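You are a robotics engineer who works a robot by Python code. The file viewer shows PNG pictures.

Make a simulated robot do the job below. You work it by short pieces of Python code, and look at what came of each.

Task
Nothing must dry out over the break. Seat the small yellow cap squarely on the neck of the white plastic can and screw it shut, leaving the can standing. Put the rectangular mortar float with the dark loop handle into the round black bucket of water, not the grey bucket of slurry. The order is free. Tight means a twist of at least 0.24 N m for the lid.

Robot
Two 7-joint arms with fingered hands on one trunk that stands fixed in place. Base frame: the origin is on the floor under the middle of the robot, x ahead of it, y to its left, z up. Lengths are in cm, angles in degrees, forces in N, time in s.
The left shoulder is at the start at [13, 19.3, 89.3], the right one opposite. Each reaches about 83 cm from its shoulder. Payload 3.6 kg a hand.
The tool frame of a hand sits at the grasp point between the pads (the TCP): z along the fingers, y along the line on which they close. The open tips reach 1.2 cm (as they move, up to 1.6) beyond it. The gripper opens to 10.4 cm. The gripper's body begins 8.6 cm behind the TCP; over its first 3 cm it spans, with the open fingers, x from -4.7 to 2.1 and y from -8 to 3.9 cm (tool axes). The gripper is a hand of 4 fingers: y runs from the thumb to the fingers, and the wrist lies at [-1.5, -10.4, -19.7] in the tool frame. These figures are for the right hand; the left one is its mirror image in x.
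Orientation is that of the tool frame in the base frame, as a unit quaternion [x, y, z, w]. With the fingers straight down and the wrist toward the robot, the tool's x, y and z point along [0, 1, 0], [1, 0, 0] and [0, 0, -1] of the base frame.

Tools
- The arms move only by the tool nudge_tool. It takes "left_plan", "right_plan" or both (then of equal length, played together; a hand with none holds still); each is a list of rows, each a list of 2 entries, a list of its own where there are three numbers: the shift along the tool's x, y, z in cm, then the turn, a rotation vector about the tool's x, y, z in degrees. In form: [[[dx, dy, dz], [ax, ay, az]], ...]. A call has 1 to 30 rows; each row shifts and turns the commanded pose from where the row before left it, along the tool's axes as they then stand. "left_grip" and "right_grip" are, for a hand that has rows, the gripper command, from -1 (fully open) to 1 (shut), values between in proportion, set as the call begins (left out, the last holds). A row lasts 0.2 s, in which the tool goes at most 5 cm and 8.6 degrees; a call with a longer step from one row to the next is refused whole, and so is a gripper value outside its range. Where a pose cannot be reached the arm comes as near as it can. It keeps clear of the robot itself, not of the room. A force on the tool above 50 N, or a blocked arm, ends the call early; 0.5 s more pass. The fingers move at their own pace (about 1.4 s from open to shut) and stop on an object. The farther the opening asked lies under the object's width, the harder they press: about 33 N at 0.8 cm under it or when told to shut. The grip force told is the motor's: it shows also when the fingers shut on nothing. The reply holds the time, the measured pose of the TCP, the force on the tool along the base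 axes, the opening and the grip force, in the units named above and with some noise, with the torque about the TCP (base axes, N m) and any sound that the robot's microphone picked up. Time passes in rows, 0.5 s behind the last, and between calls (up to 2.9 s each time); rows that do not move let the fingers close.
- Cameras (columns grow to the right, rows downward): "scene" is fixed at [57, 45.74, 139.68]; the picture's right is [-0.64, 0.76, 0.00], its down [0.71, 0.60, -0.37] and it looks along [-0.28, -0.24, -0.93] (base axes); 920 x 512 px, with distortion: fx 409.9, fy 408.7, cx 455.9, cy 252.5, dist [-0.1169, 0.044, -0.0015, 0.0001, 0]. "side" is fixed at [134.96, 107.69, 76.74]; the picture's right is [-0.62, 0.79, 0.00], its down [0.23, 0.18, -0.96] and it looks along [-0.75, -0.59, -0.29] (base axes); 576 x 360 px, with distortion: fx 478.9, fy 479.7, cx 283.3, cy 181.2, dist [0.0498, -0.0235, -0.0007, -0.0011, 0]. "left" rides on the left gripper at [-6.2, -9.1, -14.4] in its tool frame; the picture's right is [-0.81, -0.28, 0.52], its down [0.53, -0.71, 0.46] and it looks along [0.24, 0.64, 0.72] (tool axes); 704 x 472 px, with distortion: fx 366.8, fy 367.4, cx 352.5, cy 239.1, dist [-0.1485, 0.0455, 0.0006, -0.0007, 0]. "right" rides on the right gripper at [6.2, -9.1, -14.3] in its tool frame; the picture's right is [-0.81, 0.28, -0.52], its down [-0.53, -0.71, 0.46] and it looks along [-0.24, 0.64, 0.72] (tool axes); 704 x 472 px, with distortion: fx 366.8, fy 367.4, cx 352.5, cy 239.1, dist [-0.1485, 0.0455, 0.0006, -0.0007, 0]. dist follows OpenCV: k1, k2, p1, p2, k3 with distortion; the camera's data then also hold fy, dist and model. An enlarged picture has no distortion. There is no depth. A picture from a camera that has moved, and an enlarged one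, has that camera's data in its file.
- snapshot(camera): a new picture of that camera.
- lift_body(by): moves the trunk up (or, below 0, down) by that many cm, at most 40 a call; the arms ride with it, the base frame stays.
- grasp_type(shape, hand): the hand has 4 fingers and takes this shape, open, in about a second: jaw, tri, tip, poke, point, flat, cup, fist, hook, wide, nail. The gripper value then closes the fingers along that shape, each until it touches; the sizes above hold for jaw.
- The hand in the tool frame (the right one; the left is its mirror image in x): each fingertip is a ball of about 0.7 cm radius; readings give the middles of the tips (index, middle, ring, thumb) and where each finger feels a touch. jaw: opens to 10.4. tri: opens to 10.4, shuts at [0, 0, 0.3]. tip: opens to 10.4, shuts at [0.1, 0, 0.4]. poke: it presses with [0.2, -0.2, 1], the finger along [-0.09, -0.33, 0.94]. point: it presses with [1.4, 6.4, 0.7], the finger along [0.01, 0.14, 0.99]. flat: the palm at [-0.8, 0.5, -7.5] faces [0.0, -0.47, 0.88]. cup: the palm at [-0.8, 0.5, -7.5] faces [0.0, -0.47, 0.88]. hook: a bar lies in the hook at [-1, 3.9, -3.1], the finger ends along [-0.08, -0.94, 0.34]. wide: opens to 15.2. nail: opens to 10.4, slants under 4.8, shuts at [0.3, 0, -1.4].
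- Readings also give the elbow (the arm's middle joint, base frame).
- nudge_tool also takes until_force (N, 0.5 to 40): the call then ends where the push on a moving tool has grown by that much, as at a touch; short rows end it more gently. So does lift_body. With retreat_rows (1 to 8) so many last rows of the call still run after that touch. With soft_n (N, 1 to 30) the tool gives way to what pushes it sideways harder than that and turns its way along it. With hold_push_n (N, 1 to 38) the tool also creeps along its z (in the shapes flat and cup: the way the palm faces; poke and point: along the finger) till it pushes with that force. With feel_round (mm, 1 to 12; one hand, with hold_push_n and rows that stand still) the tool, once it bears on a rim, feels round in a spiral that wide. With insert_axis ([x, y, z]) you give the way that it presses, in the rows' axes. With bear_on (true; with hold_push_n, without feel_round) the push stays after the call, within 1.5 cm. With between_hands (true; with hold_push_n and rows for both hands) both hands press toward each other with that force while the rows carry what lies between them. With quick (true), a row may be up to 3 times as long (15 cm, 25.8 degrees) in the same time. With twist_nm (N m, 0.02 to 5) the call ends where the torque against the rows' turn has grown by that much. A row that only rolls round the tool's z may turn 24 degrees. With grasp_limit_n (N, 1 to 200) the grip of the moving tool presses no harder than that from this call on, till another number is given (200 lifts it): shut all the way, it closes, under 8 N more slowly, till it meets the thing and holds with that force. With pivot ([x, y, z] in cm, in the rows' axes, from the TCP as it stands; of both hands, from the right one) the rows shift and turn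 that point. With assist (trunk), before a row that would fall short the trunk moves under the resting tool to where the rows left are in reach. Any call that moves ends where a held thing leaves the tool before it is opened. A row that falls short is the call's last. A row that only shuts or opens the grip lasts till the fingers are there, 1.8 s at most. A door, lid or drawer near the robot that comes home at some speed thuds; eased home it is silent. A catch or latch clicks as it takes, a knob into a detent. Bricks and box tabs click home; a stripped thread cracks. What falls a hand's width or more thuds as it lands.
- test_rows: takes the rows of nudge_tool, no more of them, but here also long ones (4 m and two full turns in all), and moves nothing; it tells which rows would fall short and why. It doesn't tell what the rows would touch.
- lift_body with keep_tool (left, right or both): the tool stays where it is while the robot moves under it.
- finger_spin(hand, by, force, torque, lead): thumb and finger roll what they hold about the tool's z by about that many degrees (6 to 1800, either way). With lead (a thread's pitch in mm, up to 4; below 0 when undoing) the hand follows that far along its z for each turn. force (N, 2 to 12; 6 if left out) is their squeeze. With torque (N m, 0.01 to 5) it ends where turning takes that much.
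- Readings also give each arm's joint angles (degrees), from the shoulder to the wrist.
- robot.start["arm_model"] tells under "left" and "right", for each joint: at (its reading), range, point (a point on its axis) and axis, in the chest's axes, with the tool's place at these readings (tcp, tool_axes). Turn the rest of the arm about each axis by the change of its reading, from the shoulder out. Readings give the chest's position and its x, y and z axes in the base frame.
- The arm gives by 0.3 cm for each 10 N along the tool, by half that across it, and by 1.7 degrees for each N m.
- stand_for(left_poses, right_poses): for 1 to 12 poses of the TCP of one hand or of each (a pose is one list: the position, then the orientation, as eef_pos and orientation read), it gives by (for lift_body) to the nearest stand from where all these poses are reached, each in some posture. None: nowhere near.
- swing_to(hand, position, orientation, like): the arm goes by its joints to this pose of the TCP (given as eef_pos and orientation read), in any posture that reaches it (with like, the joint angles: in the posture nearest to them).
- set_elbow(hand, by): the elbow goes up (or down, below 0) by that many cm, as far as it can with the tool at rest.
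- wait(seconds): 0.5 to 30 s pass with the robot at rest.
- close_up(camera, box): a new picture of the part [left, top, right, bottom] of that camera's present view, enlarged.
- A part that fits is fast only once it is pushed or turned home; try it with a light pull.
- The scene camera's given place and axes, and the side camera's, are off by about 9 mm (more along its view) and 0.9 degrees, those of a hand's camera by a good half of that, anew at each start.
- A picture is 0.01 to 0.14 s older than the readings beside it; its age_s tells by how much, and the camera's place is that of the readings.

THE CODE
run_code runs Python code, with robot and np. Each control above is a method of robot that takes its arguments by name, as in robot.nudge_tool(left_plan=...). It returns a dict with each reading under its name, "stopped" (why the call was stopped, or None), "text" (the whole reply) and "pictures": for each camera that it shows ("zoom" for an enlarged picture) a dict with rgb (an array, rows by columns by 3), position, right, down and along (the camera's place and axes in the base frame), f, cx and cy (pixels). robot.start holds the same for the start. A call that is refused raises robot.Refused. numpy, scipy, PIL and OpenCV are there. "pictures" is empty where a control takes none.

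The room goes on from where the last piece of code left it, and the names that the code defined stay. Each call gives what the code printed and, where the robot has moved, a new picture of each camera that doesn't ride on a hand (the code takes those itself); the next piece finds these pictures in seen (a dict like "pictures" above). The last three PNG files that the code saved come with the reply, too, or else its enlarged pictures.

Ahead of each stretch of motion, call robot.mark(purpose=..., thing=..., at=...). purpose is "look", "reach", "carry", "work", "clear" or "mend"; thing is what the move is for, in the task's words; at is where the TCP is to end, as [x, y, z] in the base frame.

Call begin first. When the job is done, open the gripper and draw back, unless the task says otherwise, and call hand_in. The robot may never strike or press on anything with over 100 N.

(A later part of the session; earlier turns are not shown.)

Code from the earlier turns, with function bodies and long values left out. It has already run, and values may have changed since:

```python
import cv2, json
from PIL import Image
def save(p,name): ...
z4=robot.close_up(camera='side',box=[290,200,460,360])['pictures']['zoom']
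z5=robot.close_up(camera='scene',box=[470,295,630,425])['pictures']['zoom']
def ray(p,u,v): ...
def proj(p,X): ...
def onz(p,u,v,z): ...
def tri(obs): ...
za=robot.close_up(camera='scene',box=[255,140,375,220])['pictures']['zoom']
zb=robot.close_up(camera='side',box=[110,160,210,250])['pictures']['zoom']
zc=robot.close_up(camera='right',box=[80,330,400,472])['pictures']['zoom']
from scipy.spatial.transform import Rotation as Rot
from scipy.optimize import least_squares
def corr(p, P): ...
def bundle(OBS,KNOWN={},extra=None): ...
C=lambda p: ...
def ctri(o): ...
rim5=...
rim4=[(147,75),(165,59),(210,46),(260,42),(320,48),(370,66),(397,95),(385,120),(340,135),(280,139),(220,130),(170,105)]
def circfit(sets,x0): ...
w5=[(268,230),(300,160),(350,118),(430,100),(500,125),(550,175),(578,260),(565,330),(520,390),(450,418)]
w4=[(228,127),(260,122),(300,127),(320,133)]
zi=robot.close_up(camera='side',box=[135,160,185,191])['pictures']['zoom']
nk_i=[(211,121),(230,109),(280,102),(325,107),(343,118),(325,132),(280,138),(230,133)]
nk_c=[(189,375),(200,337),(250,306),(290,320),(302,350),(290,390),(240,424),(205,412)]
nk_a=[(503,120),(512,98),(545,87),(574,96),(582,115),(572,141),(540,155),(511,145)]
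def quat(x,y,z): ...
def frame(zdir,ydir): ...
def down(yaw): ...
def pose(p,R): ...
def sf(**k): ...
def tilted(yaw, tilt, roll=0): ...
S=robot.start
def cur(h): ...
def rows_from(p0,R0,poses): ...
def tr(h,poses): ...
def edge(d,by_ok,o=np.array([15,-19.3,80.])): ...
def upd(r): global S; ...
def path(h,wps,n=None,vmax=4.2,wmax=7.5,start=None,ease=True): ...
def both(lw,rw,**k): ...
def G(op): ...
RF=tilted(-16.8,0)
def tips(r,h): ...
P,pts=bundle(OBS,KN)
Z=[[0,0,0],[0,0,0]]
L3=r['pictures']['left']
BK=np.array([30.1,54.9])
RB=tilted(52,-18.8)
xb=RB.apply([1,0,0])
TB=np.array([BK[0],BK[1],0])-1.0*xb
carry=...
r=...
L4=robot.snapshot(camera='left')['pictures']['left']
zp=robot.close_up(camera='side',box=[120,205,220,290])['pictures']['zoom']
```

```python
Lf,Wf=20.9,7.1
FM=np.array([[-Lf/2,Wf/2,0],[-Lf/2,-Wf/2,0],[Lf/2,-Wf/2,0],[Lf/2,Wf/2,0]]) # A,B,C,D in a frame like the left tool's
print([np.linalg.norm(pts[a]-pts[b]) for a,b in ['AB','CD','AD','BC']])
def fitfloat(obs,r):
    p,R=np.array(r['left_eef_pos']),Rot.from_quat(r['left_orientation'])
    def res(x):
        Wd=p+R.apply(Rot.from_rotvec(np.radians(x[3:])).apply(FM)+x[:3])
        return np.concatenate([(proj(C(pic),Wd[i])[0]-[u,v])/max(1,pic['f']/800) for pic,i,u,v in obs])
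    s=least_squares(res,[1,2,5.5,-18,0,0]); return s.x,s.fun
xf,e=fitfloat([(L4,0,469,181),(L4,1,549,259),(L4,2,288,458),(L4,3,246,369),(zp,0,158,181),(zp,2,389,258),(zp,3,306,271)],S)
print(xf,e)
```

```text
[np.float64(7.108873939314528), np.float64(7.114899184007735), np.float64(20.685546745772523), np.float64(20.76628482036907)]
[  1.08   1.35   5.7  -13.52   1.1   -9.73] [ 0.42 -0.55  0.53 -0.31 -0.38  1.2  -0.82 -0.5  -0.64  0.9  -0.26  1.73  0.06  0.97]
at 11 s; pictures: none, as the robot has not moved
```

```python
RB=tilted(52,-15)
off=RB.apply(xf[:3]); print(off, (RB*Rot.from_rotvec(np.radians(xf[3:]))).apply([0,0,1]))
TB=np.array([BK[0]-off[0],BK[1]-off[1],0])
carry=[([46,2,28],tilted(-8,-3)),([43,27,38],tilted(22,-8)),([TB[0]+2.5,TB[1]-4,38],tilted(48,-13)),([TB[0],TB[1],34],RB),([TB[0],TB[1],26],RB)]
lp=path('left',carry,vmax=4.3)
print(len(lp))
# clearance of the plate's corners from the rim on the way
p,R=cur('left')
for a,b in lp:
    p=p+R.apply(a);R=R*Rot.from_rotvec(np.radians(b))
    Wd=p+R.apply(Rot.from_rotvec(np.radians(xf[3:])).apply(FM)+xf[:3])
    print(p,np.linalg.norm(Wd[:,:2]-BK,axis=1),round(Wd[:,2].min(),1))
print(robot.test_rows(left_plan=lp)['text'])
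```

```text
[-0.96  0.53 -5.86] [-0.05  0.   -1.  ]
22
[46.44 -7.02 15.27] [74.8  72.47 52.86 56.  ] 8.7
[46.4  -5.53 18.3 ] [73.31 71.07 51.34 54.4 ] 11.8
[46.31 -3.3  22.07] [71.07 68.99 49.06 51.95] 15.6
[46.17 -0.8  25.35] [68.55 66.66 46.52 49.19] 18.9
[46.    1.95 27.96] [65.78 64.1  43.75 46.17] 21.5
[45.79  5.08 30.16] [62.6  61.19 40.63 42.72] 23.7
[45.47  8.67 32.31] [58.94 57.87 37.11 38.75] 25.8
[45.07 12.59 34.28] [54.91 54.22 33.34 34.44] 27.8
[44.58 16.69 35.96] [50.67 50.37 29.49 29.99] 29.5
[44.01 20.85 37.2 ] [46.36 46.43 25.67 25.55] 30.8
[43.37 24.92 37.9 ] [42.15 42.52 22.01 21.27] 31.5
[42.61 28.83 38.  ] [38.09 38.7  18.53 17.2 ] 31.6
[41.44 32.87 38.  ] [33.77 34.62 14.99 12.88] 31.6
[39.93 36.99 38.  ] [29.25 30.31 11.59  8.4 ] 31.6
[38.19 41.05 38.  ] [24.76 25.95  8.74  3.93] 31.6
[36.36 44.92 38.  ] [20.5  21.7   7.16  0.39] 31.7
[34.56 48.48 38.  ] [16.74 17.76  7.36  4.31] 31.7
[32.75 51.77 37.52] [13.46 14.06  8.98  8.  ] 31.2
[31.08 54.35 34.25] [11.04 11.05 11.01 11.01] 27.9
[31.06 54.37 30.58] [11.02 11.03 11.02 11.03] 24.2
[31.06 54.37 27.22] [11.02 11.03 11.02 11.03] 20.8
[31.06 54.37 26.  ] [11.02 11.03 11.02 11.03] 19.6
every row is in reach
left fingertips at the last pose, as now bent (base frame): [[32.3, 54.8, 25.4], [30.9, 55.7, 25.5], [29.5, 56.6, 25.9], [30.6, 53.1, 26.2]]
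at 11 s; pictures: scene, side
```

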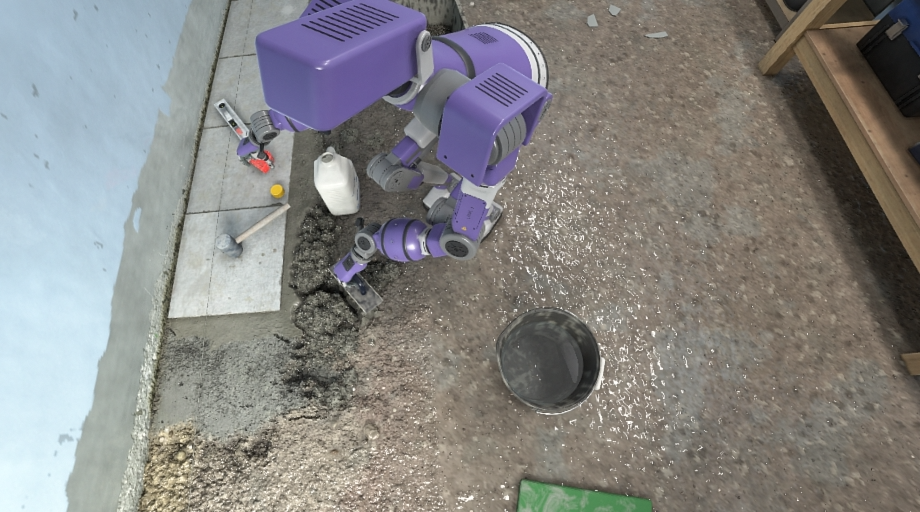

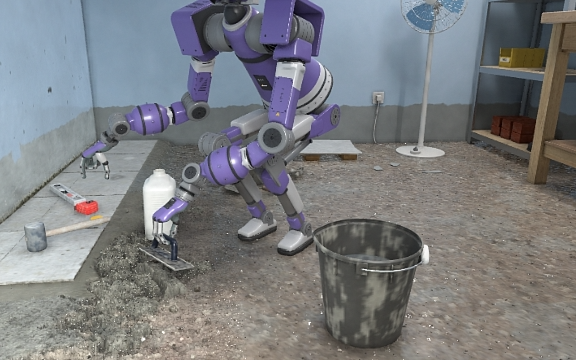

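```python
carry=[([46,2,28],tilted(-8,-3)),([43,27,38],tilted(22,-8)),([TB[0]+2.5,TB[1]-4,37.5],tilted(48,-13)),([TB[0],TB[1],33.5],RB)]
lp=path('left',carry,vmax=4.3)
robot.mark(purpose='carry',thing='mortar float',at=[float(TB[0]),float(TB[1]),14.0])
r=upd(robot.nudge_tool(left_plan=lp));print(r['text'])
L5=robot.snapshot(camera='left')['pictures']['left']; L5['cam']='left'; save(L5,'l5.png')
zq=robot.close_up(camera='scene',box=[470,280,640,430])['pictures']['zoom']; zq['cam']='scene'; save(zq,'zq.png')
zr=robot.close_up(camera='side',box=[290,160,460,280])['pictures']['zoom']; zr['cam']='side'; save(zr,'zr.png')
```

```text
t: 14.9
left_eef_pos: [31.06, 54.43, 33.51]
left_orientation: [0.325, 0.937, -0.122, -0.04]
left_contact_force: [-0.6, 0.9, -2.0]
left_torque: [0.01, -0.03, 0.02]
left_opening: 0.91
left_finger_force: 33.3
left_shape: jaw
left_fingertips: [[-0.77, 1.12, 0.38], [0.94, 0.98, 0.41], [2.73, 0.75, -0.02], [-0.03, -1.38, 0.23]]
left_touch: [[-0.68, 0.81, 0.19], [0.86, 0.61, 0.14], [2.71, 0.37, 0.04], [-0.1, -0.98, 0.09]]
left_joint angles: [35.3, 105.9, -61.5, 106.8, 9.3, -19.8, 137.8]
left_elbow: [18.73, 50.03, 82.95]
right_eef_pos: [40.7, -55.14, 25.12]
right_orientation: [0.958, 0.286, 0.002, 0.001]
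right_contact_force: [-0.3, -0.6, 0.2]
right_torque: [0.01, -0.03, -0.04]
right_opening: 7.15
right_finger_force: 0.0
right_shape: tip
right_fingertips: [[0.05, 4.3, 0.41], [-0.9, -0.38, -4.73], [-2.47, -0.73, -5.46], [0.06, -4.45, 0.3]]
right_joint angles: [27.1, 24.0, 29.5, 90.6, 8.2, -52.8, 39.0]
right_elbow: [8.69, -33.07, 50.72]
left joints allow a turn about the tool's z of: [20.0, -150.0]
trunk travel left (down, up): [0.0, 53.6]
chest position: [14.98, -0.15, 78.91]
chest axes: [[0.6746, -0.0001, -0.7382], [0.0, 1.0, -0.0001], [0.7382, 0.0001, 0.6746]]
at 15 s; pictures: scene, side, l5.png, zq.png, zr.png
```

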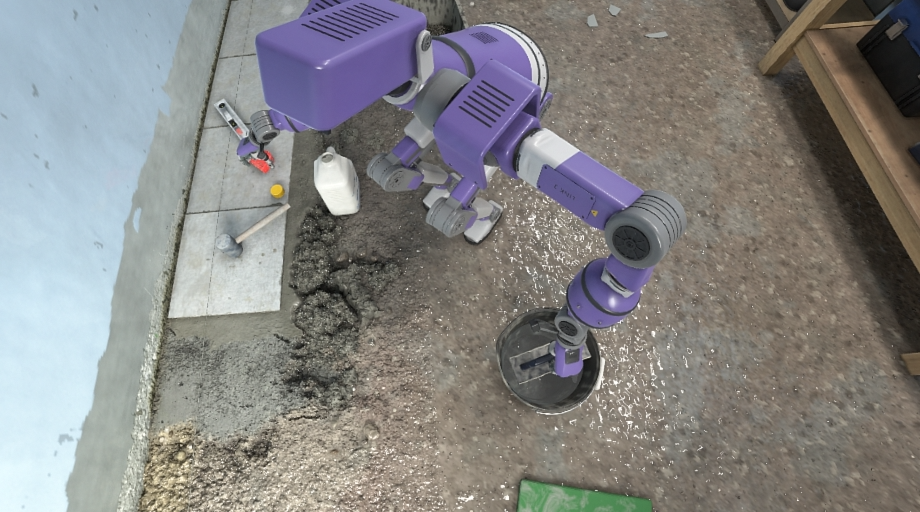

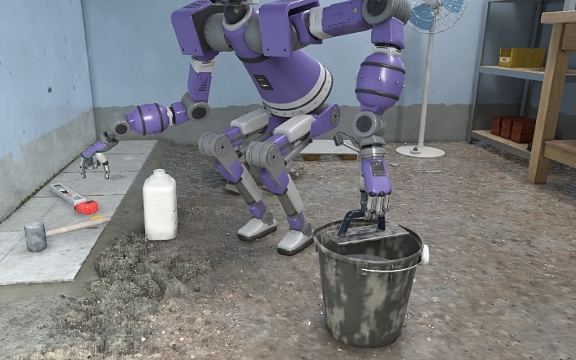

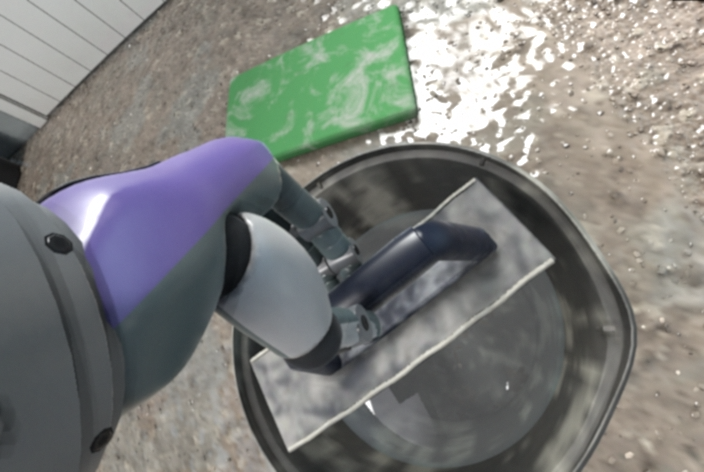

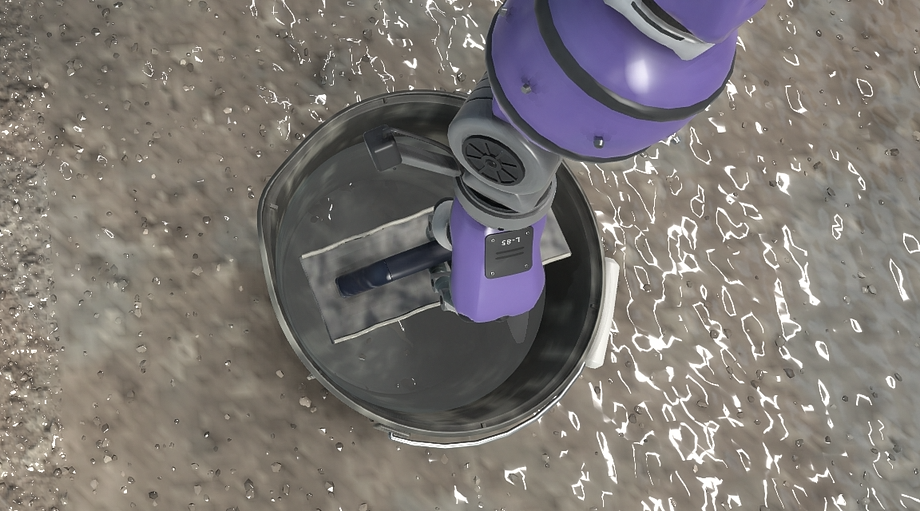

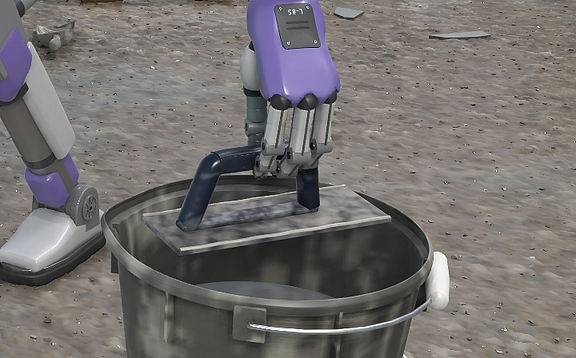

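```python
xf2,e=fitfloat([(L5,0,475,178),(L5,1,555,260),(L5,2,291,451),(L5,3,250,359),(zq,0,335,343),(zq,1,301,256),(zq,3,571,255),(zr,0,181,249),(zr,3,391,217),(zr,1,143,213)],S)
print(xf2,e)
p,R=cur('left'); fc=p+R.apply(xf2[:3]); print('plate centre',fc)
rimL=[(232,350),(245,420),(272,470),(320,178),(370,152),(430,143),(490,154),(540,185),(590,250),(615,420)]
print(circfit([(L5,rimL),(z5,rim5[2:]),(z4,rim4[1:])],[30.2,54.9,26.1,14]))
print(circfit([(L5,rimL)],[30.2,54.9,26.1,14]))
```

```text
[  0.93   1.52   5.64 -13.4   -1.63  -7.19] [ 1.07 -1.51  0.81 -0.17 -0.92 -0.6   1.01  1.47  0.14 -0.57  0.65 -0.44  0.7  -0.71  0.68  0.28  2.62  0.23  0.63  1.45]
plate centre [30.37 55.02 27.66]
(array([30.04, 54.91, 25.96, 13.96]), array([1.25, 2.01, 1.8 , 3.71, 2.93, 2.59, 1.95, 4.41, 7.86, 3.16, 3.85, 0.41, 2.47, 1.81, 0.48, 0.5 , 1.39, 0.37, 1.7 , 1.31, 1.39, 2.23, 1.99, 0.29, 0.8 ,
       3.53, 2.36, 2.91, 0.79, 0.61, 0.46, 0.08, 1.62, 1.07, 1.98, 0.72, 0.05, 1.79]))
(array([29.74, 54.79, 25.99, 13.95]), array([0.71, 0.17, 1.2 , 1.07, 0.47, 1.21, 1.93, 1.05, 5.78, 0.94]))
at 15 s; pictures: none, as the robot has not moved
```

```python
p,R=cur('left')
T2=np.array([p[0]-0.4,p[1]-0.15,23.0])
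robot.mark(purpose='carry',thing='mortar float',at=[float(T2[0]),float(T2[1]),13.0])
r=upd(robot.nudge_tool(left_plan=path('left',[(T2,RB)],vmax=3.2)));print(r['stopped'],r['left_eef_pos'],r['left_contact_force'])
if not r['stopped']:
    p,R=cur('left')
    n=20
    lp=rows_from(p,R,[(p+np.array([0,0,-1])*(p[2]-12.5)*(i+1)/n,R) for i in range(n)])
    r=upd(robot.nudge_tool(left_plan=lp,until_force=4));print(r['text'])
L6=robot.snapshot(camera='left')['pictures']['left']; L6['cam']='left'; save(L6,'l6.png')
zq=robot.close_up(camera='scene',box=[470,280,640,430])['pictures']['zoom']; zq['cam']='scene'; save(zq,'zq.png')
```

```text
None [30.75, 54.27, 23.15] [-0.2, 0.9, -1.8]
t: 20.1
left_eef_pos: [30.89, 54.36, 16.14]
left_orientation: [0.325, 0.937, -0.123, -0.041]
left_contact_force: [-0.3, -0.5, -1.2]
left_torque: [0.0, 0.01, -0.05]
left_opening: 0.27
left_finger_force: 32.7
left_shape: jaw
left_fingertips: [[-0.51, 0.58, 0.38], [0.91, 0.04, -0.01], [2.72, 0.35, -0.18], [-0.13, 0.08, -0.1]]
left_touch: [[-0.69, 1.19, -1.96], -, -, [-0.29, -0.38, -2.2]]
left_joint angles: [39.4, 70.4, -57.5, 72.1, 16.2, -17.9, 111.7]
left_elbow: [15.72, 47.91, 64.26]
right_eef_pos: [40.7, -55.14, 25.12]
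right_orientation: [0.958, 0.286, 0.002, 0.001]
right_contact_force: [-1.0, -0.2, -0.6]
right_torque: [-0.01, 0.0, 0.0]
right_opening: 7.15
right_finger_force: 0.0
right_shape: tip
right_fingertips: [[0.05, 4.3, 0.41], [-0.9, -0.38, -4.73], [-2.47, -0.73, -5.46], [0.06, -4.45, 0.3]]
right_joint angles: [27.1, 24.0, 29.5, 90.6, 8.2, -52.8, 39.0]
right_elbow: [8.69, -33.07, 50.72]
left joints allow a turn about the tool's z of: [60.0, -100.0]
trunk travel left (down, up): [-0.1, 53.5]
chest position: [14.98, -0.15, 78.91]
chest axes: [[0.6746, -0.0001, -0.7381], [0.0, 1.0, -0.0001], [0.7381, 0.0001, 0.6746]]
stopped in row 15 (left hand): the force on the tool changed by as much as was asked; the commanded pose now lies on the row's line, as far along as the tool got
at 20 s; pictures: scene, side, l6.png, zq.png
```

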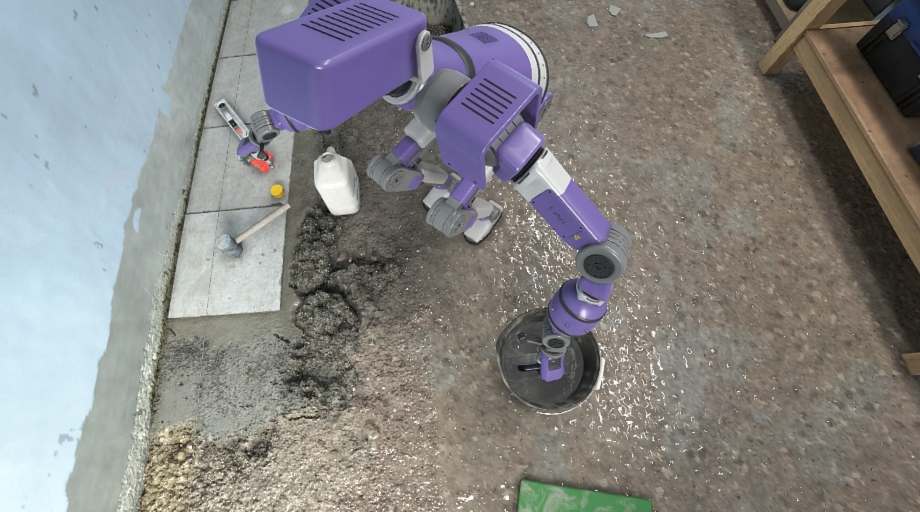

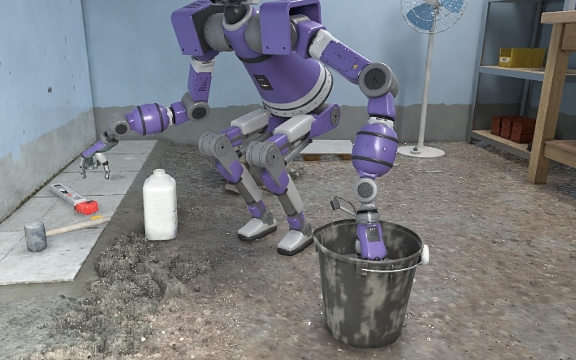

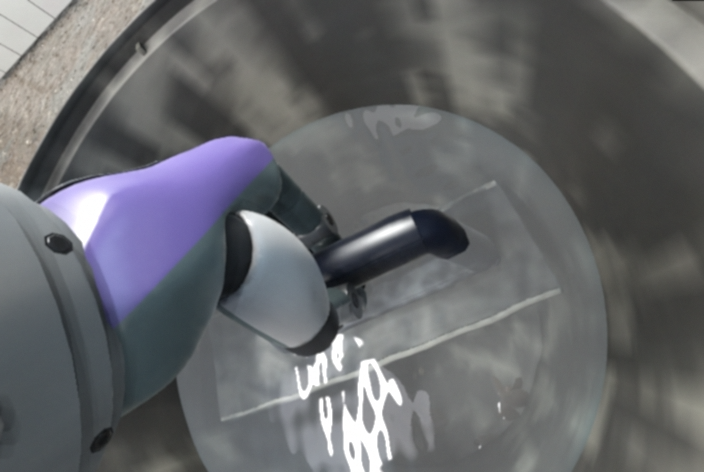

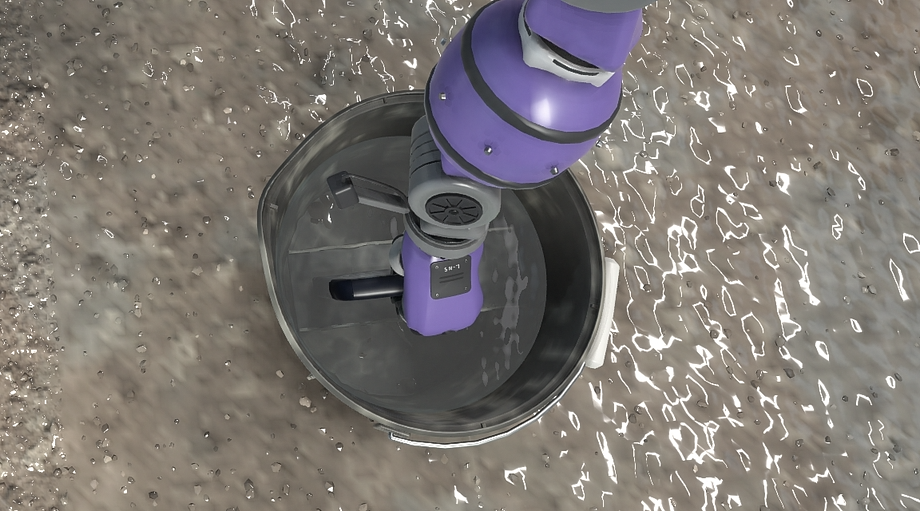

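```python
zs=robot.close_up(camera='left',box=[170,100,630,472])['pictures']['zoom']; zs['cam']='left'
im=np.asarray(zs['rgb']).astype(float); Image.fromarray(np.clip((im-50)*2.6,0,255).astype(np.uint8)).save('zs.png')
zq=robot.close_up(camera='scene',box=[495,320,605,410])['pictures']['zoom']; zq['cam']='scene'
im=np.asarray(zq['rgb']).astype(float); Image.fromarray(np.clip((im-35)*3,0,255).astype(np.uint8)).save('zq.png')
xf3,e=fitfloat([(L6,0,496,181),(L6,1,561,291),(L6,2,222,420)],S); print(xf3,e)
p,R=cur('left')
Wd=p+R.apply(Rot.from_rotvec(np.radians(xf3[3:])).apply(FM)+xf3[:3]);print(Wd,np.linalg.norm(Wd[:,:2]-[29.95,54.87],axis=1))
print(proj(C(zq),Wd),proj(C(zs),Wd))
```

```text
[ 1.22  1.38  2.71 -5.42  3.07  5.95] [ 0.15 -0.04 -0.13 -0.01 -0.    0.06]
[[40.21 50.76 12.28]
 [35.31 45.77 13.46]
 [20.46 60.46 14.03]
 [25.36 65.46 12.85]] [11.05 10.56 11.02 11.54]
[[230.09 333.11]
 [214.03 199.69]
 [589.73 161.85]
 [610.39 294.74]] [[454.99 107.16]
 [536.76 237.09]
 [130.35 391.88]
 [126.94 266.86]]
at 20 s; pictures: zs.png, zq.png
```

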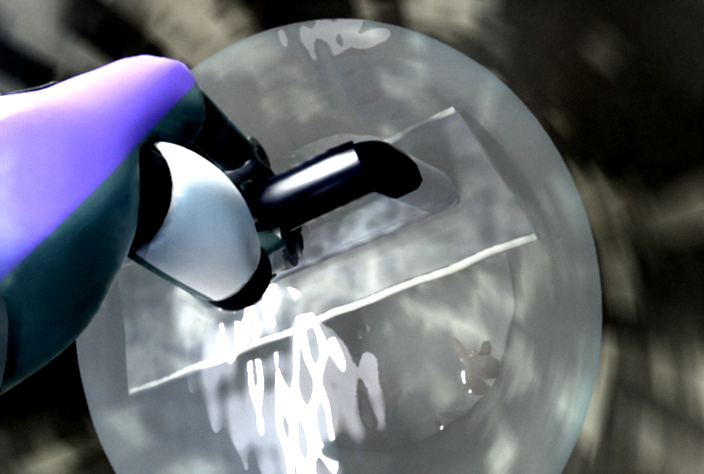

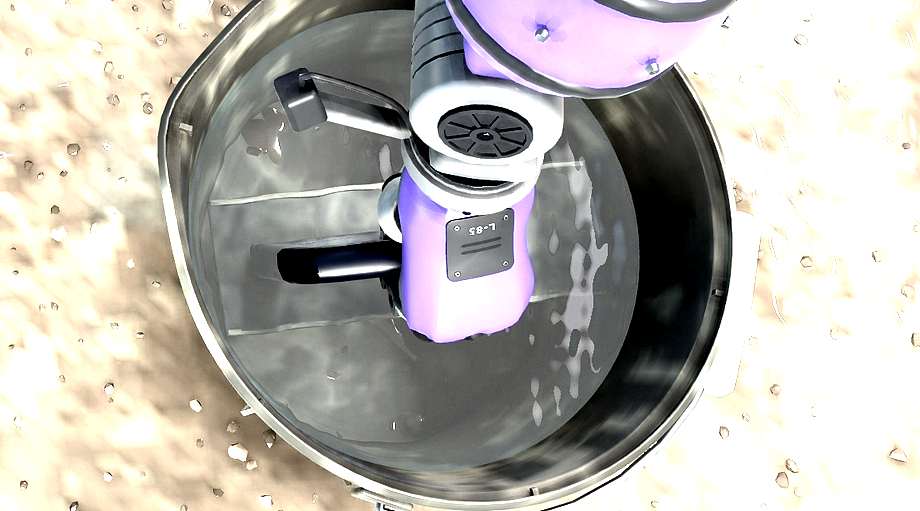

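```python
p,R=cur('left')
ps=[]
n=11
for i in range(n):
    f=min(1,(i+1)/4)
    ps.append((p+np.array([-0.3*f,-0.6*f,-0.4*(i+1)]),R))
robot.mark(purpose='carry',thing='mortar float',at=[float(a) for a in ps[-1][0]])
r=upd(robot.nudge_tool(left_plan=rows_from(p,R,ps),until_force=2.0));print(r['text'])
L7=robot.snapshot(camera='left')['pictures']['left']; L7['cam']='left'
im=np.asarray(L7['rgb']).astype(float); Image.fromarray(np.clip((im-40)*2,0,255).astype(np.uint8)).save('l7.png')
zq=robot.close_up(camera='scene',box=[495,320,605,410])['pictures']['zoom']; zq['cam']='scene'
im=np.asarray(zq['rgb']).astype(float); Image.fromarray(np.clip((im-35)*3,0,255).astype(np.uint8)).save('zq.png')
```

```text
t: 22.1
left_eef_pos: [30.45, 53.76, 13.83]
left_orientation: [0.325, 0.937, -0.123, -0.041]
left_contact_force: [-0.5, 0.4, 0.3]
left_torque: [0.02, 0.03, -0.02]
left_opening: 0.02
left_finger_force: 32.8
left_shape: jaw
left_fingertips: [[-0.55, 0.61, 0.52], [1.05, -0.55, -0.09], [2.65, 0.09, -0.2], [-0.09, 0.0, -0.11]]
left_touch: [[-0.84, 1.14, -1.95], [1.73, 1.25, -1.78], [3.23, 1.5, -1.61], [-0.26, -0.56, -2.11]]
left_joint angles: [39.7, 66.0, -56.8, 67.4, 14.7, -17.0, 110.7]
left_elbow: [15.94, 46.92, 62.25]
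right_eef_pos: [40.7, -55.14, 25.11]
right_orientation: [0.958, 0.286, 0.002, 0.001]
right_contact_force: [0.3, 0.2, 0.6]
right_torque: [0.0, 0.02, -0.02]
right_opening: 7.15
right_finger_force: 0.1
right_shape: tip
right_fingertips: [[0.05, 4.3, 0.41], [-0.9, -0.38, -4.73], [-2.47, -0.73, -5.46], [0.06, -4.45, 0.3]]
right_joint angles: [27.1, 24.0, 29.5, 90.6, 8.2, -52.8, 39.0]
right_elbow: [8.69, -33.07, 50.72]
left joints allow a turn about the tool's z of: [50.0, -90.0]
trunk travel left (down, up): [-0.1, 53.5]
chest position: [14.98, -0.16, 78.91]
chest axes: [[0.6747, 0.0, -0.7381], [0.0, 1.0, 0.0], [0.7381, 0.0, 0.6747]]
stopped in row 7 (left hand): the force on the tool changed by as much as was asked; the commanded pose now lies on the row's line, as far along as the tool got
at 22 s; pictures: scene, side, l7.png, zq.png
```

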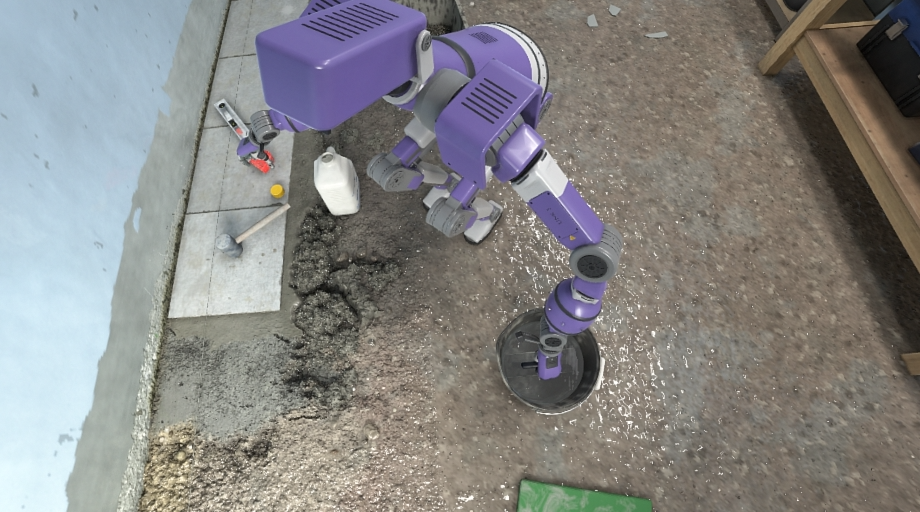

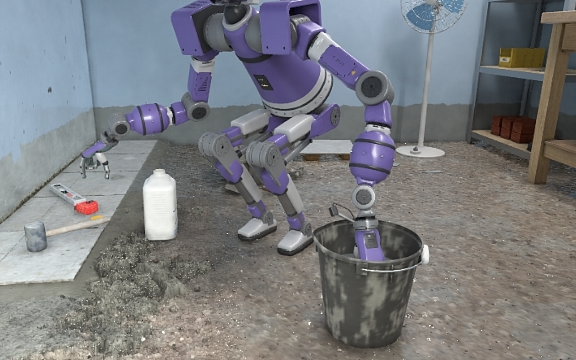

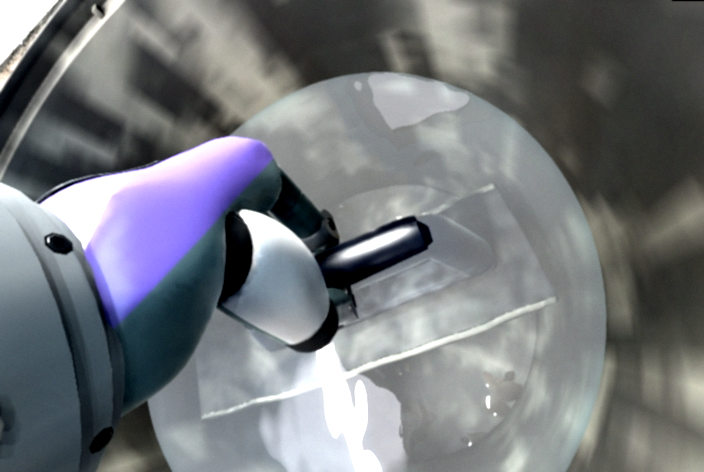

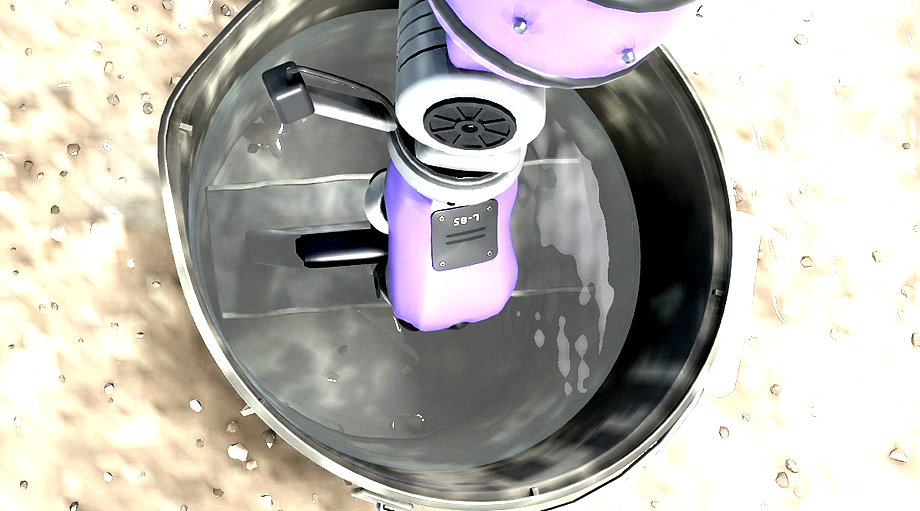

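```python
zt=robot.close_up(camera='scene',box=[305,140,440,220])['pictures']['zoom']; zt['cam']='scene'; save(zt,'zt.png')
zu=robot.close_up(camera='side',box=[125,125,260,250])['pictures']['zoom']; zu['cam']='side'; save(zu,'zu.png')
def drawpts(pic,X,name,scale=1,col=(255,0,0)):
    im=np.ascontiguousarray(np.asarray(pic['rgb']).astype(np.uint8)).copy()
    im=cv2.resize(im,None,fx=scale,fy=scale,interpolation=cv2.INTER_CUBIC)
    for u,v in proj(C(pic),X): 
        if abs(u)<1e4 and abs(v)<1e4: cv2.circle(im,(int(round((u+.5)*scale-.5)),int(round((v+.5)*scale-.5))),1,col,-1)
    Image.fromarray(im).save(name)
NK=np.array([24.45,-37.91,26.7])
def rbox(yaw,front,back,hw,rc,z,n=14):
    a=np.radians(yaw);e1=np.array([np.cos(a),np.sin(a),0]);e2=np.array([-np.sin(a),np.cos(a),0]);o=np.array([NK[0],NK[1],z])
    out=[]
    cs=[(front-rc,hw-rc,0),(-back+rc,hw-rc,90),(-back+rc,-hw+rc,180),(front-rc,-hw+rc,270)]
    arcs=[[(cx+rc*np.cos(np.radians(a0+t)),cy+rc*np.sin(np.radians(a0+t))) for t in np.linspace(0,90,6)] for cx,cy,a0 in cs]
    for i in range(4):
        out+=arcs[i]; A=np.array(arcs[i][-1]);B=np.array(arcs[(i+1)%4][0]); out+=[tuple(A+(B-A)*t) for t in np.linspace(0,1,n)[1:-1]]
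    return np.array([o+e1*x+e2*y for x,y in out])
M=np.vstack([rbox(48,7.6,3.5,5.4,1.8,z) for z in [2,21]])
drawpts(zc,M,'zc2.png',1.3)
drawpts(zt,M,'zt.png');drawpts(zu,M,'zu.png',1.6)
```

```text
at 22 s; pictures: zc2.png, zt.png, zu.png
```

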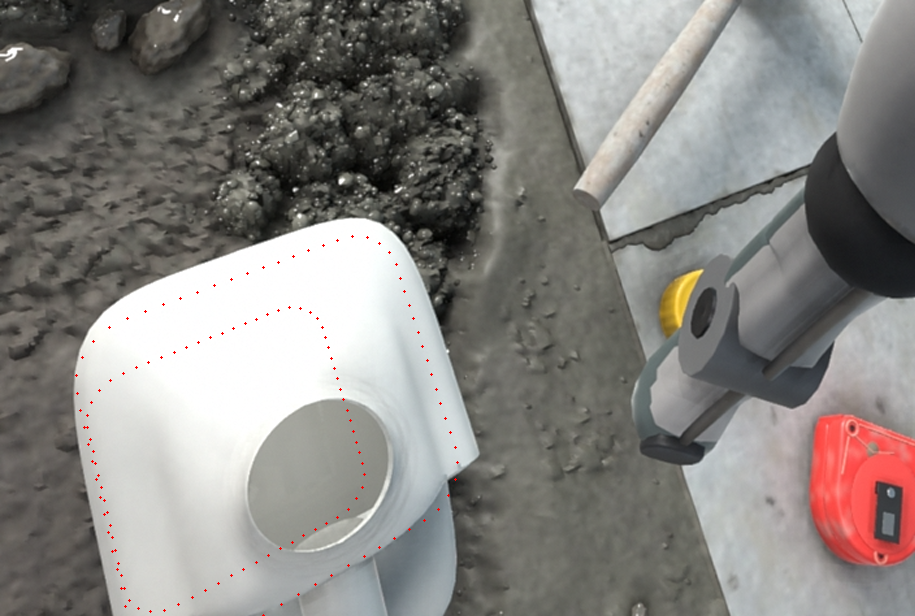

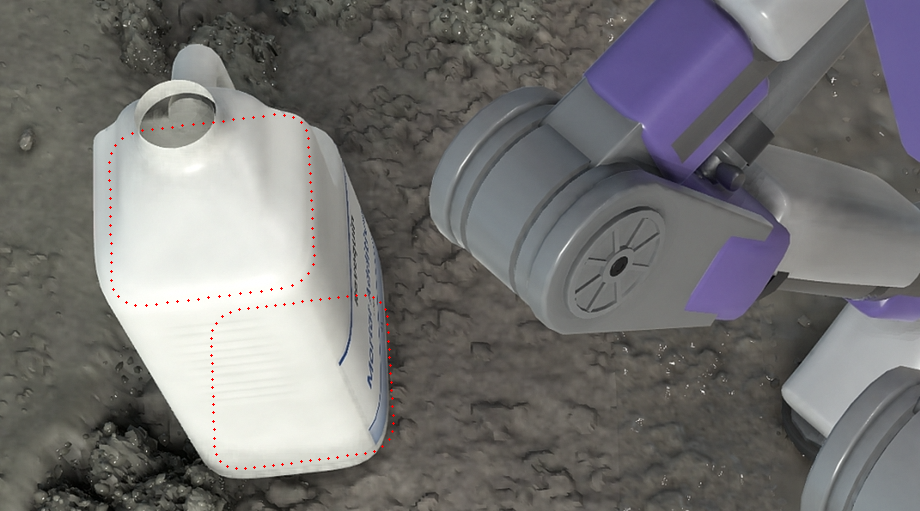

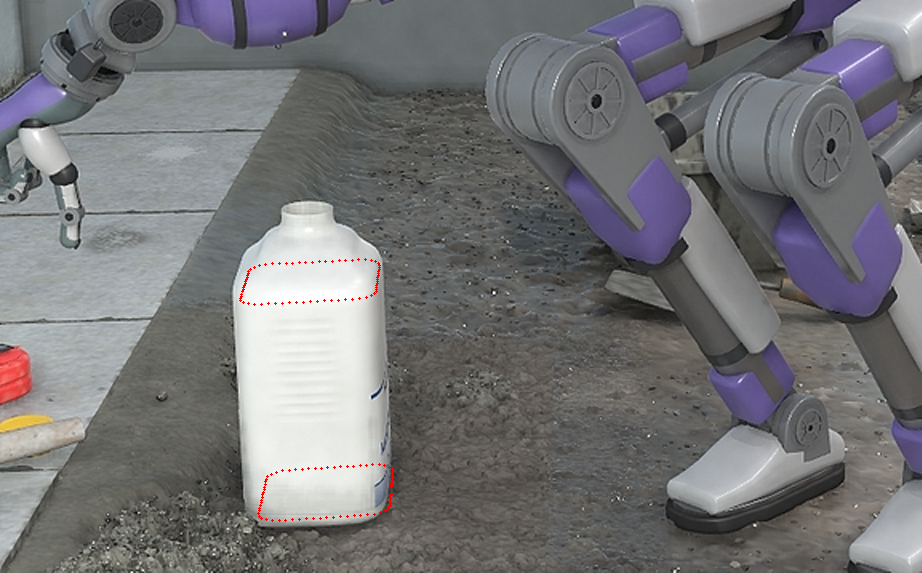

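```python
def plane(pic,a,b):
    n=np.cross(ray(C(pic),*a)[1],ray(C(pic),*b)[1]);return n/np.linalg.norm(n)
def edgepts(pic,rows,x0,x1,sign):
    g=cv2.GaussianBlur(np.asarray(pic['rgb']).astype(np.float32).mean(2),(0,0),0.8);out=[]
    for y,xa,xb in zip(rows,x0,x1):
        xa=int(xa);xb=int(xb);d=sign*np.gradient(g[y,xa:xb]);i=int(np.argmax(d[1:-1]))+1
        s=0.5*(d[i-1]-d[i+1])/(d[i-1]-2*d[i]+d[i+1]);out.append((xa+i+s,y))
    return np.array(out)
def lineplane(pic,E):
    k=np.polyfit(E[:,1],E[:,0],1);print(' rms',np.std(np.polyval(k,E[:,1])-E[:,0]).round(2),end='')
    return plane(pic,(np.polyval(k,E[0,1]),E[0,1]),(np.polyval(k,E[-1,1]),E[-1,1]))
ys=np.arange(135,275,4);n1=lineplane(zb,edgepts(zb,ys,210+0*ys,240+0*ys,1))
ys=np.arange(110,170,3);n2=lineplane(zb,edgepts(zb,ys,340+0*ys,365+0*ys,-1))
ys=np.arange(300,430,4);xx=97+(ys-265)*113/203;n3=lineplane(zt,edgepts(zt,ys,xx-14,xx+14,1))
print();print('plane normals',n1,n2,n3,'deg off plumb',np.degrees(np.arcsin([n1[2],n2[2],n3[2]])))
ax=np.cross(n1,n3);ax/=ax[2];print('axis',ax)
def circfit3(sets,x0):
    def res(x):
        r=[];R=Rot.from_rotvec(np.radians([x[4],x[5],0]))
        t=np.linspace(0,2*np.pi,2880)
        X=x[:3]+R.apply(np.stack([x[3]*np.cos(t),x[3]*np.sin(t),0*t],1))
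        for p,pl in sets:
            c=proj(C(p),X)
            for q in pl: r.append(np.min(np.linalg.norm(c-q,axis=1)))
        return np.array(r)
    s=least_squares(res,np.array(x0,float),loss='soft_l1',diff_step=1e-3,x_scale=[.1,.1,.1,.1,2,2]); return s.x,np.sqrt(np.mean(s.fun**2))
print(circfit3([(zi,nk_i),(zc,nk_c),(za,nk_a)],[24.45,-37.9,26.7,2.14,1,1]))
print('R knee hub',ctri([(zt,618,265),(zu,596/1.6,101/1.6)]))
```

```text
rms 0.15 rms 1.25 rms 0.08
plane normals [ 0.81 -0.58  0.03] [ 0.77 -0.63  0.02] [ 0.96 -0.29  0.02] deg off plumb [1.67 1.1  0.89]
axis [-0.    0.05  1.  ]
(array([ 24.52, -37.91,  26.71,   2.12,  -2.21,  -1.35]), np.float64(1.046313050118273))
R knee hub (array([21.05, -7.05, 39.73]), [0.06, 0.06])
at 22 s; pictures: none, as the robot has not moved
```

```python
e1=np.array([np.cos(np.radians(48)),np.sin(np.radians(48)),0]);e2=np.array([-e1[1],e1[0],0])
PK=np.array([-0.2,-0.2,1.0]); FD=np.array([0.09,-0.33,0.94])
CP=np.array([24.5,-37.9,23.0])+5.6*e1
p,R=cur('left')
for yaw in [-90,-105,-120,-135]:
    for tilt in [5,18,30]:
        Rk=tilted(yaw,tilt); T=CP-Rk.apply(PK)
        w=T+Rk.apply([1.5,-10.4,-19.7])
        r=tr('left',[([p[0],p[1],36],tilted(45,-10)),([50,15,38],tilted(-20,5)),([42,-20,35],tilted(yaw*0.75,tilt)),(T+[1,1,6],Rk),(T,Rk)])
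        print(yaw,tilt,w,round(np.linalg.norm(w-[16.3,19.1,77.45]),1),Rk.apply(FD),r['text'].split('\n')[0][:230])
```

```text
-90 5 [ 29.95 -21.77  42.73] 55.3 [ 0.09  0.25 -0.97] every row is in reach
-90 18 [ 29.95 -17.64  39.53] 54.5 [ 0.09  0.02 -1.  ] every row is in reach
-90 30 [ 29.95 -14.55  35.83] 55.2 [ 0.09 -0.18 -0.98] left hand would fall short: row 4, 5 (row 4: the arm would meet the robot's body; short by 5.0 cm and 7.0 degrees; the last pose is in reach with the trunk moved by 5.0 cm; with assist the robot looks for a place from which the ro
-105 5 [ 32.99 -22.62  42.73] 56.8 [ 0.15  0.22 -0.97] every row is in reach
-105 18 [ 34.06 -18.63  39.53] 56.4 [ 0.09 -0.   -1.  ] every row is in reach
-105 30 [ 34.85 -15.65  35.83] 57.3 [ 0.04 -0.2  -0.98] every row is in reach
-120 5 [ 35.7  -24.23  42.73] 58.8 [ 0.2   0.17 -0.97] left hand would fall short: row 5 (row 5: joint 2 at its end (1 is at the shoulder); short by 4.9 cm and 0.0 degrees; no clear posture reaches the last pose from here; it does with the tool turned by [-7.0, -13.0, 1.0] degrees abo
-120 18 [ 37.77 -20.65  39.53] 59.0 [ 0.09 -0.02 -1.  ] left hand would fall short: row 5 (row 5: joint 2 at its end (1 is at the shoulder); short by 1.2 cm and 0.0 degrees; no clear posture reaches the last pose from here; it does with the tool turned by [8.0, -28.0, 7.0] degrees abou
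-120 30 [ 39.31 -17.98  35.83] 60.3 [-0.01 -0.2  -0.98] left hand would fall short: row 5 (row 5: joint 2 at its end (1 is at the shoulder); short by 1.8 cm and 0.0 degrees; no clear posture reaches the last pose from here; it does with the tool turned by [9.0, -26.0, 11.0] degrees abo
-135 5 [ 37.91 -26.48  42.73] 61.2 [ 0.24  0.11 -0.97] left hand would fall short: row 4, 5 (row 4: joint 2 at its end (1 is at the shoulder); short by 2.4 cm and 4.0 degrees; no clear posture reaches the last pose from here; it does with the tool turned by [-21.0, -21.0, 3.0] degrees
-135 18 [ 40.83 -23.56  39.53] 62.1 [ 0.08 -0.05 -1.  ] left hand would fall short: row 4, 5 (row 4: joint 2 at its end (1 is at the shoulder); short by 1.1 cm and 2.0 degrees; no clear posture reaches the last pose from here; with assist the robot looks for a place from which the rows
-135 30 [ 43.01 -21.38  35.83] 63.9 [-0.07 -0.19 -0.98] left hand would fall short: row 4, 5 (row 4: joint 2 at its end (1 is at the shoulder); short by 1.5 cm and 3.0 degrees; no clear posture reaches the last pose from here; with assist the robot looks for a place from which the rows
at 22 s; pictures: scene, side
```

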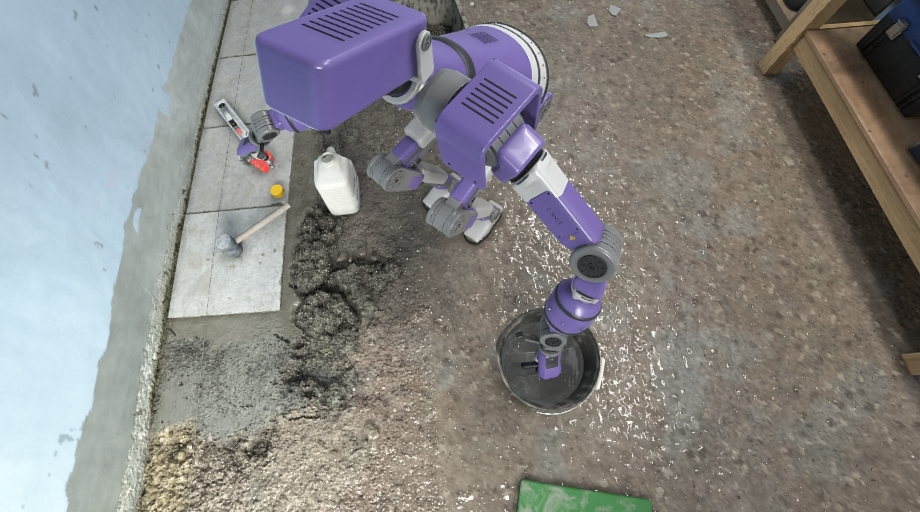

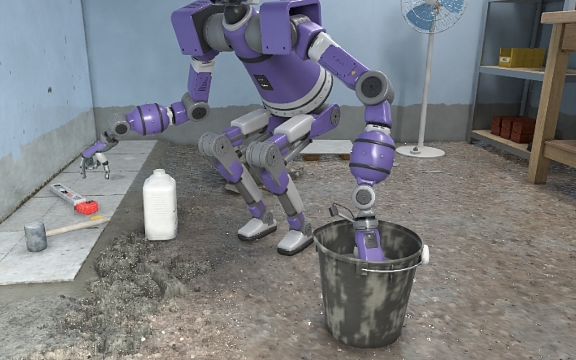

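```python
p,R=cur('left')
for az in [48,38]:
    for el in [40,50,60]:
        a=np.radians(az);f1=np.array([np.cos(a),np.sin(a),0]);f2=np.array([-f1[1],f1[0],0])
        Rk=frame(-np.cos(np.radians(el))*f1-np.sin(np.radians(el))*np.array([0,0,1]),-f2)
        T=np.array([24.5,-37.9,19.0])+5*e1
        w=T+Rk.apply([1.5,-10.4,-19.7])
        r=tr('left',[([p[0],p[1],36],tilted(45,-10)),([50,15,38],tilted(-20,5)),([42,-20,33],Rk),(T-Rk.apply([0,0,6]),Rk),(T,Rk)])
        print(az,el,w,round(np.linalg.norm(w-[16.3,19.1,77.45]),1),r['text'].split('\n')[0][:330])
```

```text
48 40 [ 30.86 -15.29  30.51] 60.0 left hand would fall short: row 5 (row 5: joint 2 at its end (1 is at the shoulder); short by 1.0 cm and 0.0 degrees; no clear posture reaches the last pose from here; with assist the robot looks for a place from which the rows are in reach)
48 50 [ 29.36 -16.96  33.13] 58.6 left hand would fall short: row 5 (row 5: the arm would meet the robot's body; short by 5.1 cm and 0.0 degrees; no clear posture reaches the last pose from here; with assist the robot looks for a place from which the rows are in reach)
48 60 [ 27.58 -18.94  35.31] 57.9 left hand would fall short: row 4, 5 (row 4: the arm would meet the robot's body; short by 1.2 cm and 0.0 degrees; no clear posture reaches the last pose from here; with assist the robot looks for a place from which the rows are in reach)
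38 40 [ 34.09 -16.1   30.51] 61.3 left hand would fall short: row 5 (row 5: joint 2 at its end (1 is at the shoulder); short by 2.6 cm and 0.0 degrees; no clear posture reaches the last pose from here; with assist the robot looks for a place from which the rows are in reach)
38 50 [ 32.33 -17.49  33.13] 59.7 left hand would fall short: row 5 (row 5: the arm would meet the robot's body; short by 1.8 cm and 0.0 degrees; no clear posture reaches the last pose from here; with assist the robot looks for a place from which the rows are in reach)
38 60 [ 30.23 -19.12  35.31] 58.6 left hand would fall short: row 5 (row 5: the arm would meet the robot's body; short by 1.9 cm and 0.0 degrees; no clear posture reaches the last pose from here; with assist the robot looks for a place from which the rows are in reach)
at 22 s; pictures: scene, side
```

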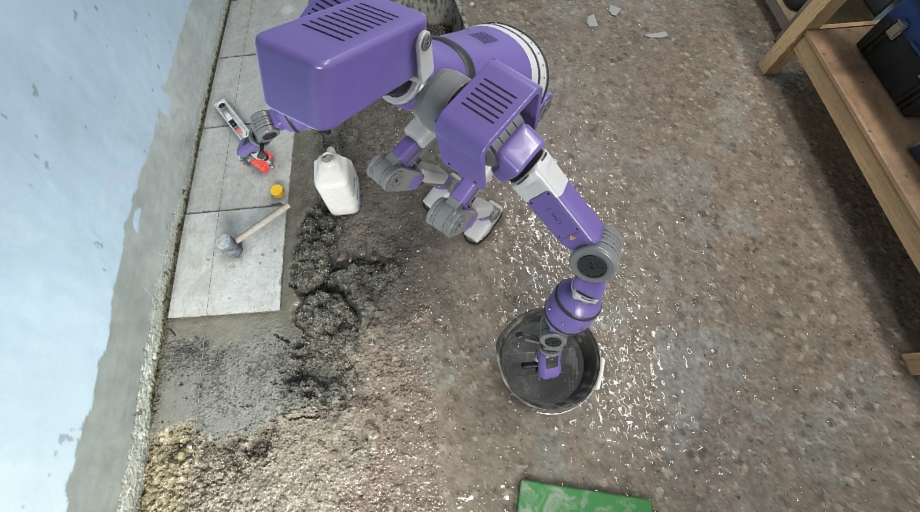

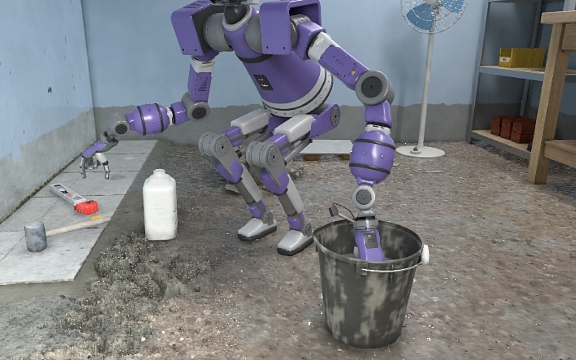

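```python
robot.mark(purpose='clear',thing='mortar float',at=[42,5,38])
r=upd(robot.nudge_tool(left_plan=[Z],left_grip=G(6.5)));print(r['text'])
L8=robot.snapshot(camera='left')['pictures']['left']; L8['cam']='left'
im=np.asarray(L8['rgb']).astype(float); Image.fromarray(np.clip((im-30)*1.7,0,255).astype(np.uint8)).save('l8.png')
zq=robot.close_up(camera='scene',box=[495,320,605,410])['pictures']['zoom']; zq['cam']='scene'
im=np.asarray(zq['rgb']).astype(float); Image.fromarray(np.clip((im-30)*2.2,0,255).astype(np.uint8)).save('zq.png')
```

```text
t: 23.2
left_eef_pos: [30.49, 53.8, 13.79]
left_orientation: [0.325, 0.937, -0.123, -0.041]
left_contact_force: [-0.5, 0.2, 0.8]
left_mean force: [0.13, -0.14, 0.04]
left_torque: [0.01, -0.01, 0.01]
left_opening: 6.45
left_finger_force: 0.1
left_shape: jaw
left_fingertips: [[-0.56, 3.84, 0.35], [1.11, 3.86, 0.39], [2.79, 4.07, 0.07], [0.02, -4.15, 0.33]]
left_joint angles: [39.8, 65.9, -56.9, 67.2, 14.8, -16.9, 110.5]
left_elbow: [15.96, 46.66, 62.22]
right_eef_pos: [40.7, -55.14, 25.11]
right_orientation: [0.958, 0.286, 0.002, 0.001]
right_contact_force: [-0.5, 0.5, 1.2]
right_mean force: [-0.13, 0.12, 0.15]
right_torque: [-0.02, -0.01, 0.01]
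right_opening: 7.15
right_finger_force: 0.1
right_shape: tip
right_fingertips: [[0.05, 4.3, 0.41], [-0.9, -0.38, -4.73], [-2.47, -0.73, -5.46], [0.06, -4.45, 0.3]]
right_joint angles: [27.1, 24.0, 29.5, 90.6, 8.2, -52.8, 39.0]
right_elbow: [8.69, -33.07, 50.72]
left joints allow a turn about the tool's z of: [50.0, -90.0]
trunk travel left (down, up): [-0.1, 53.5]
chest position: [14.97, -0.16, 78.91]
chest axes: [[0.6747, 0.0, -0.7381], [0.0, 1.0, 0.0], [0.7381, 0.0, 0.6747]]
at 23 s; pictures: scene, side, l8.png, zq.png
```

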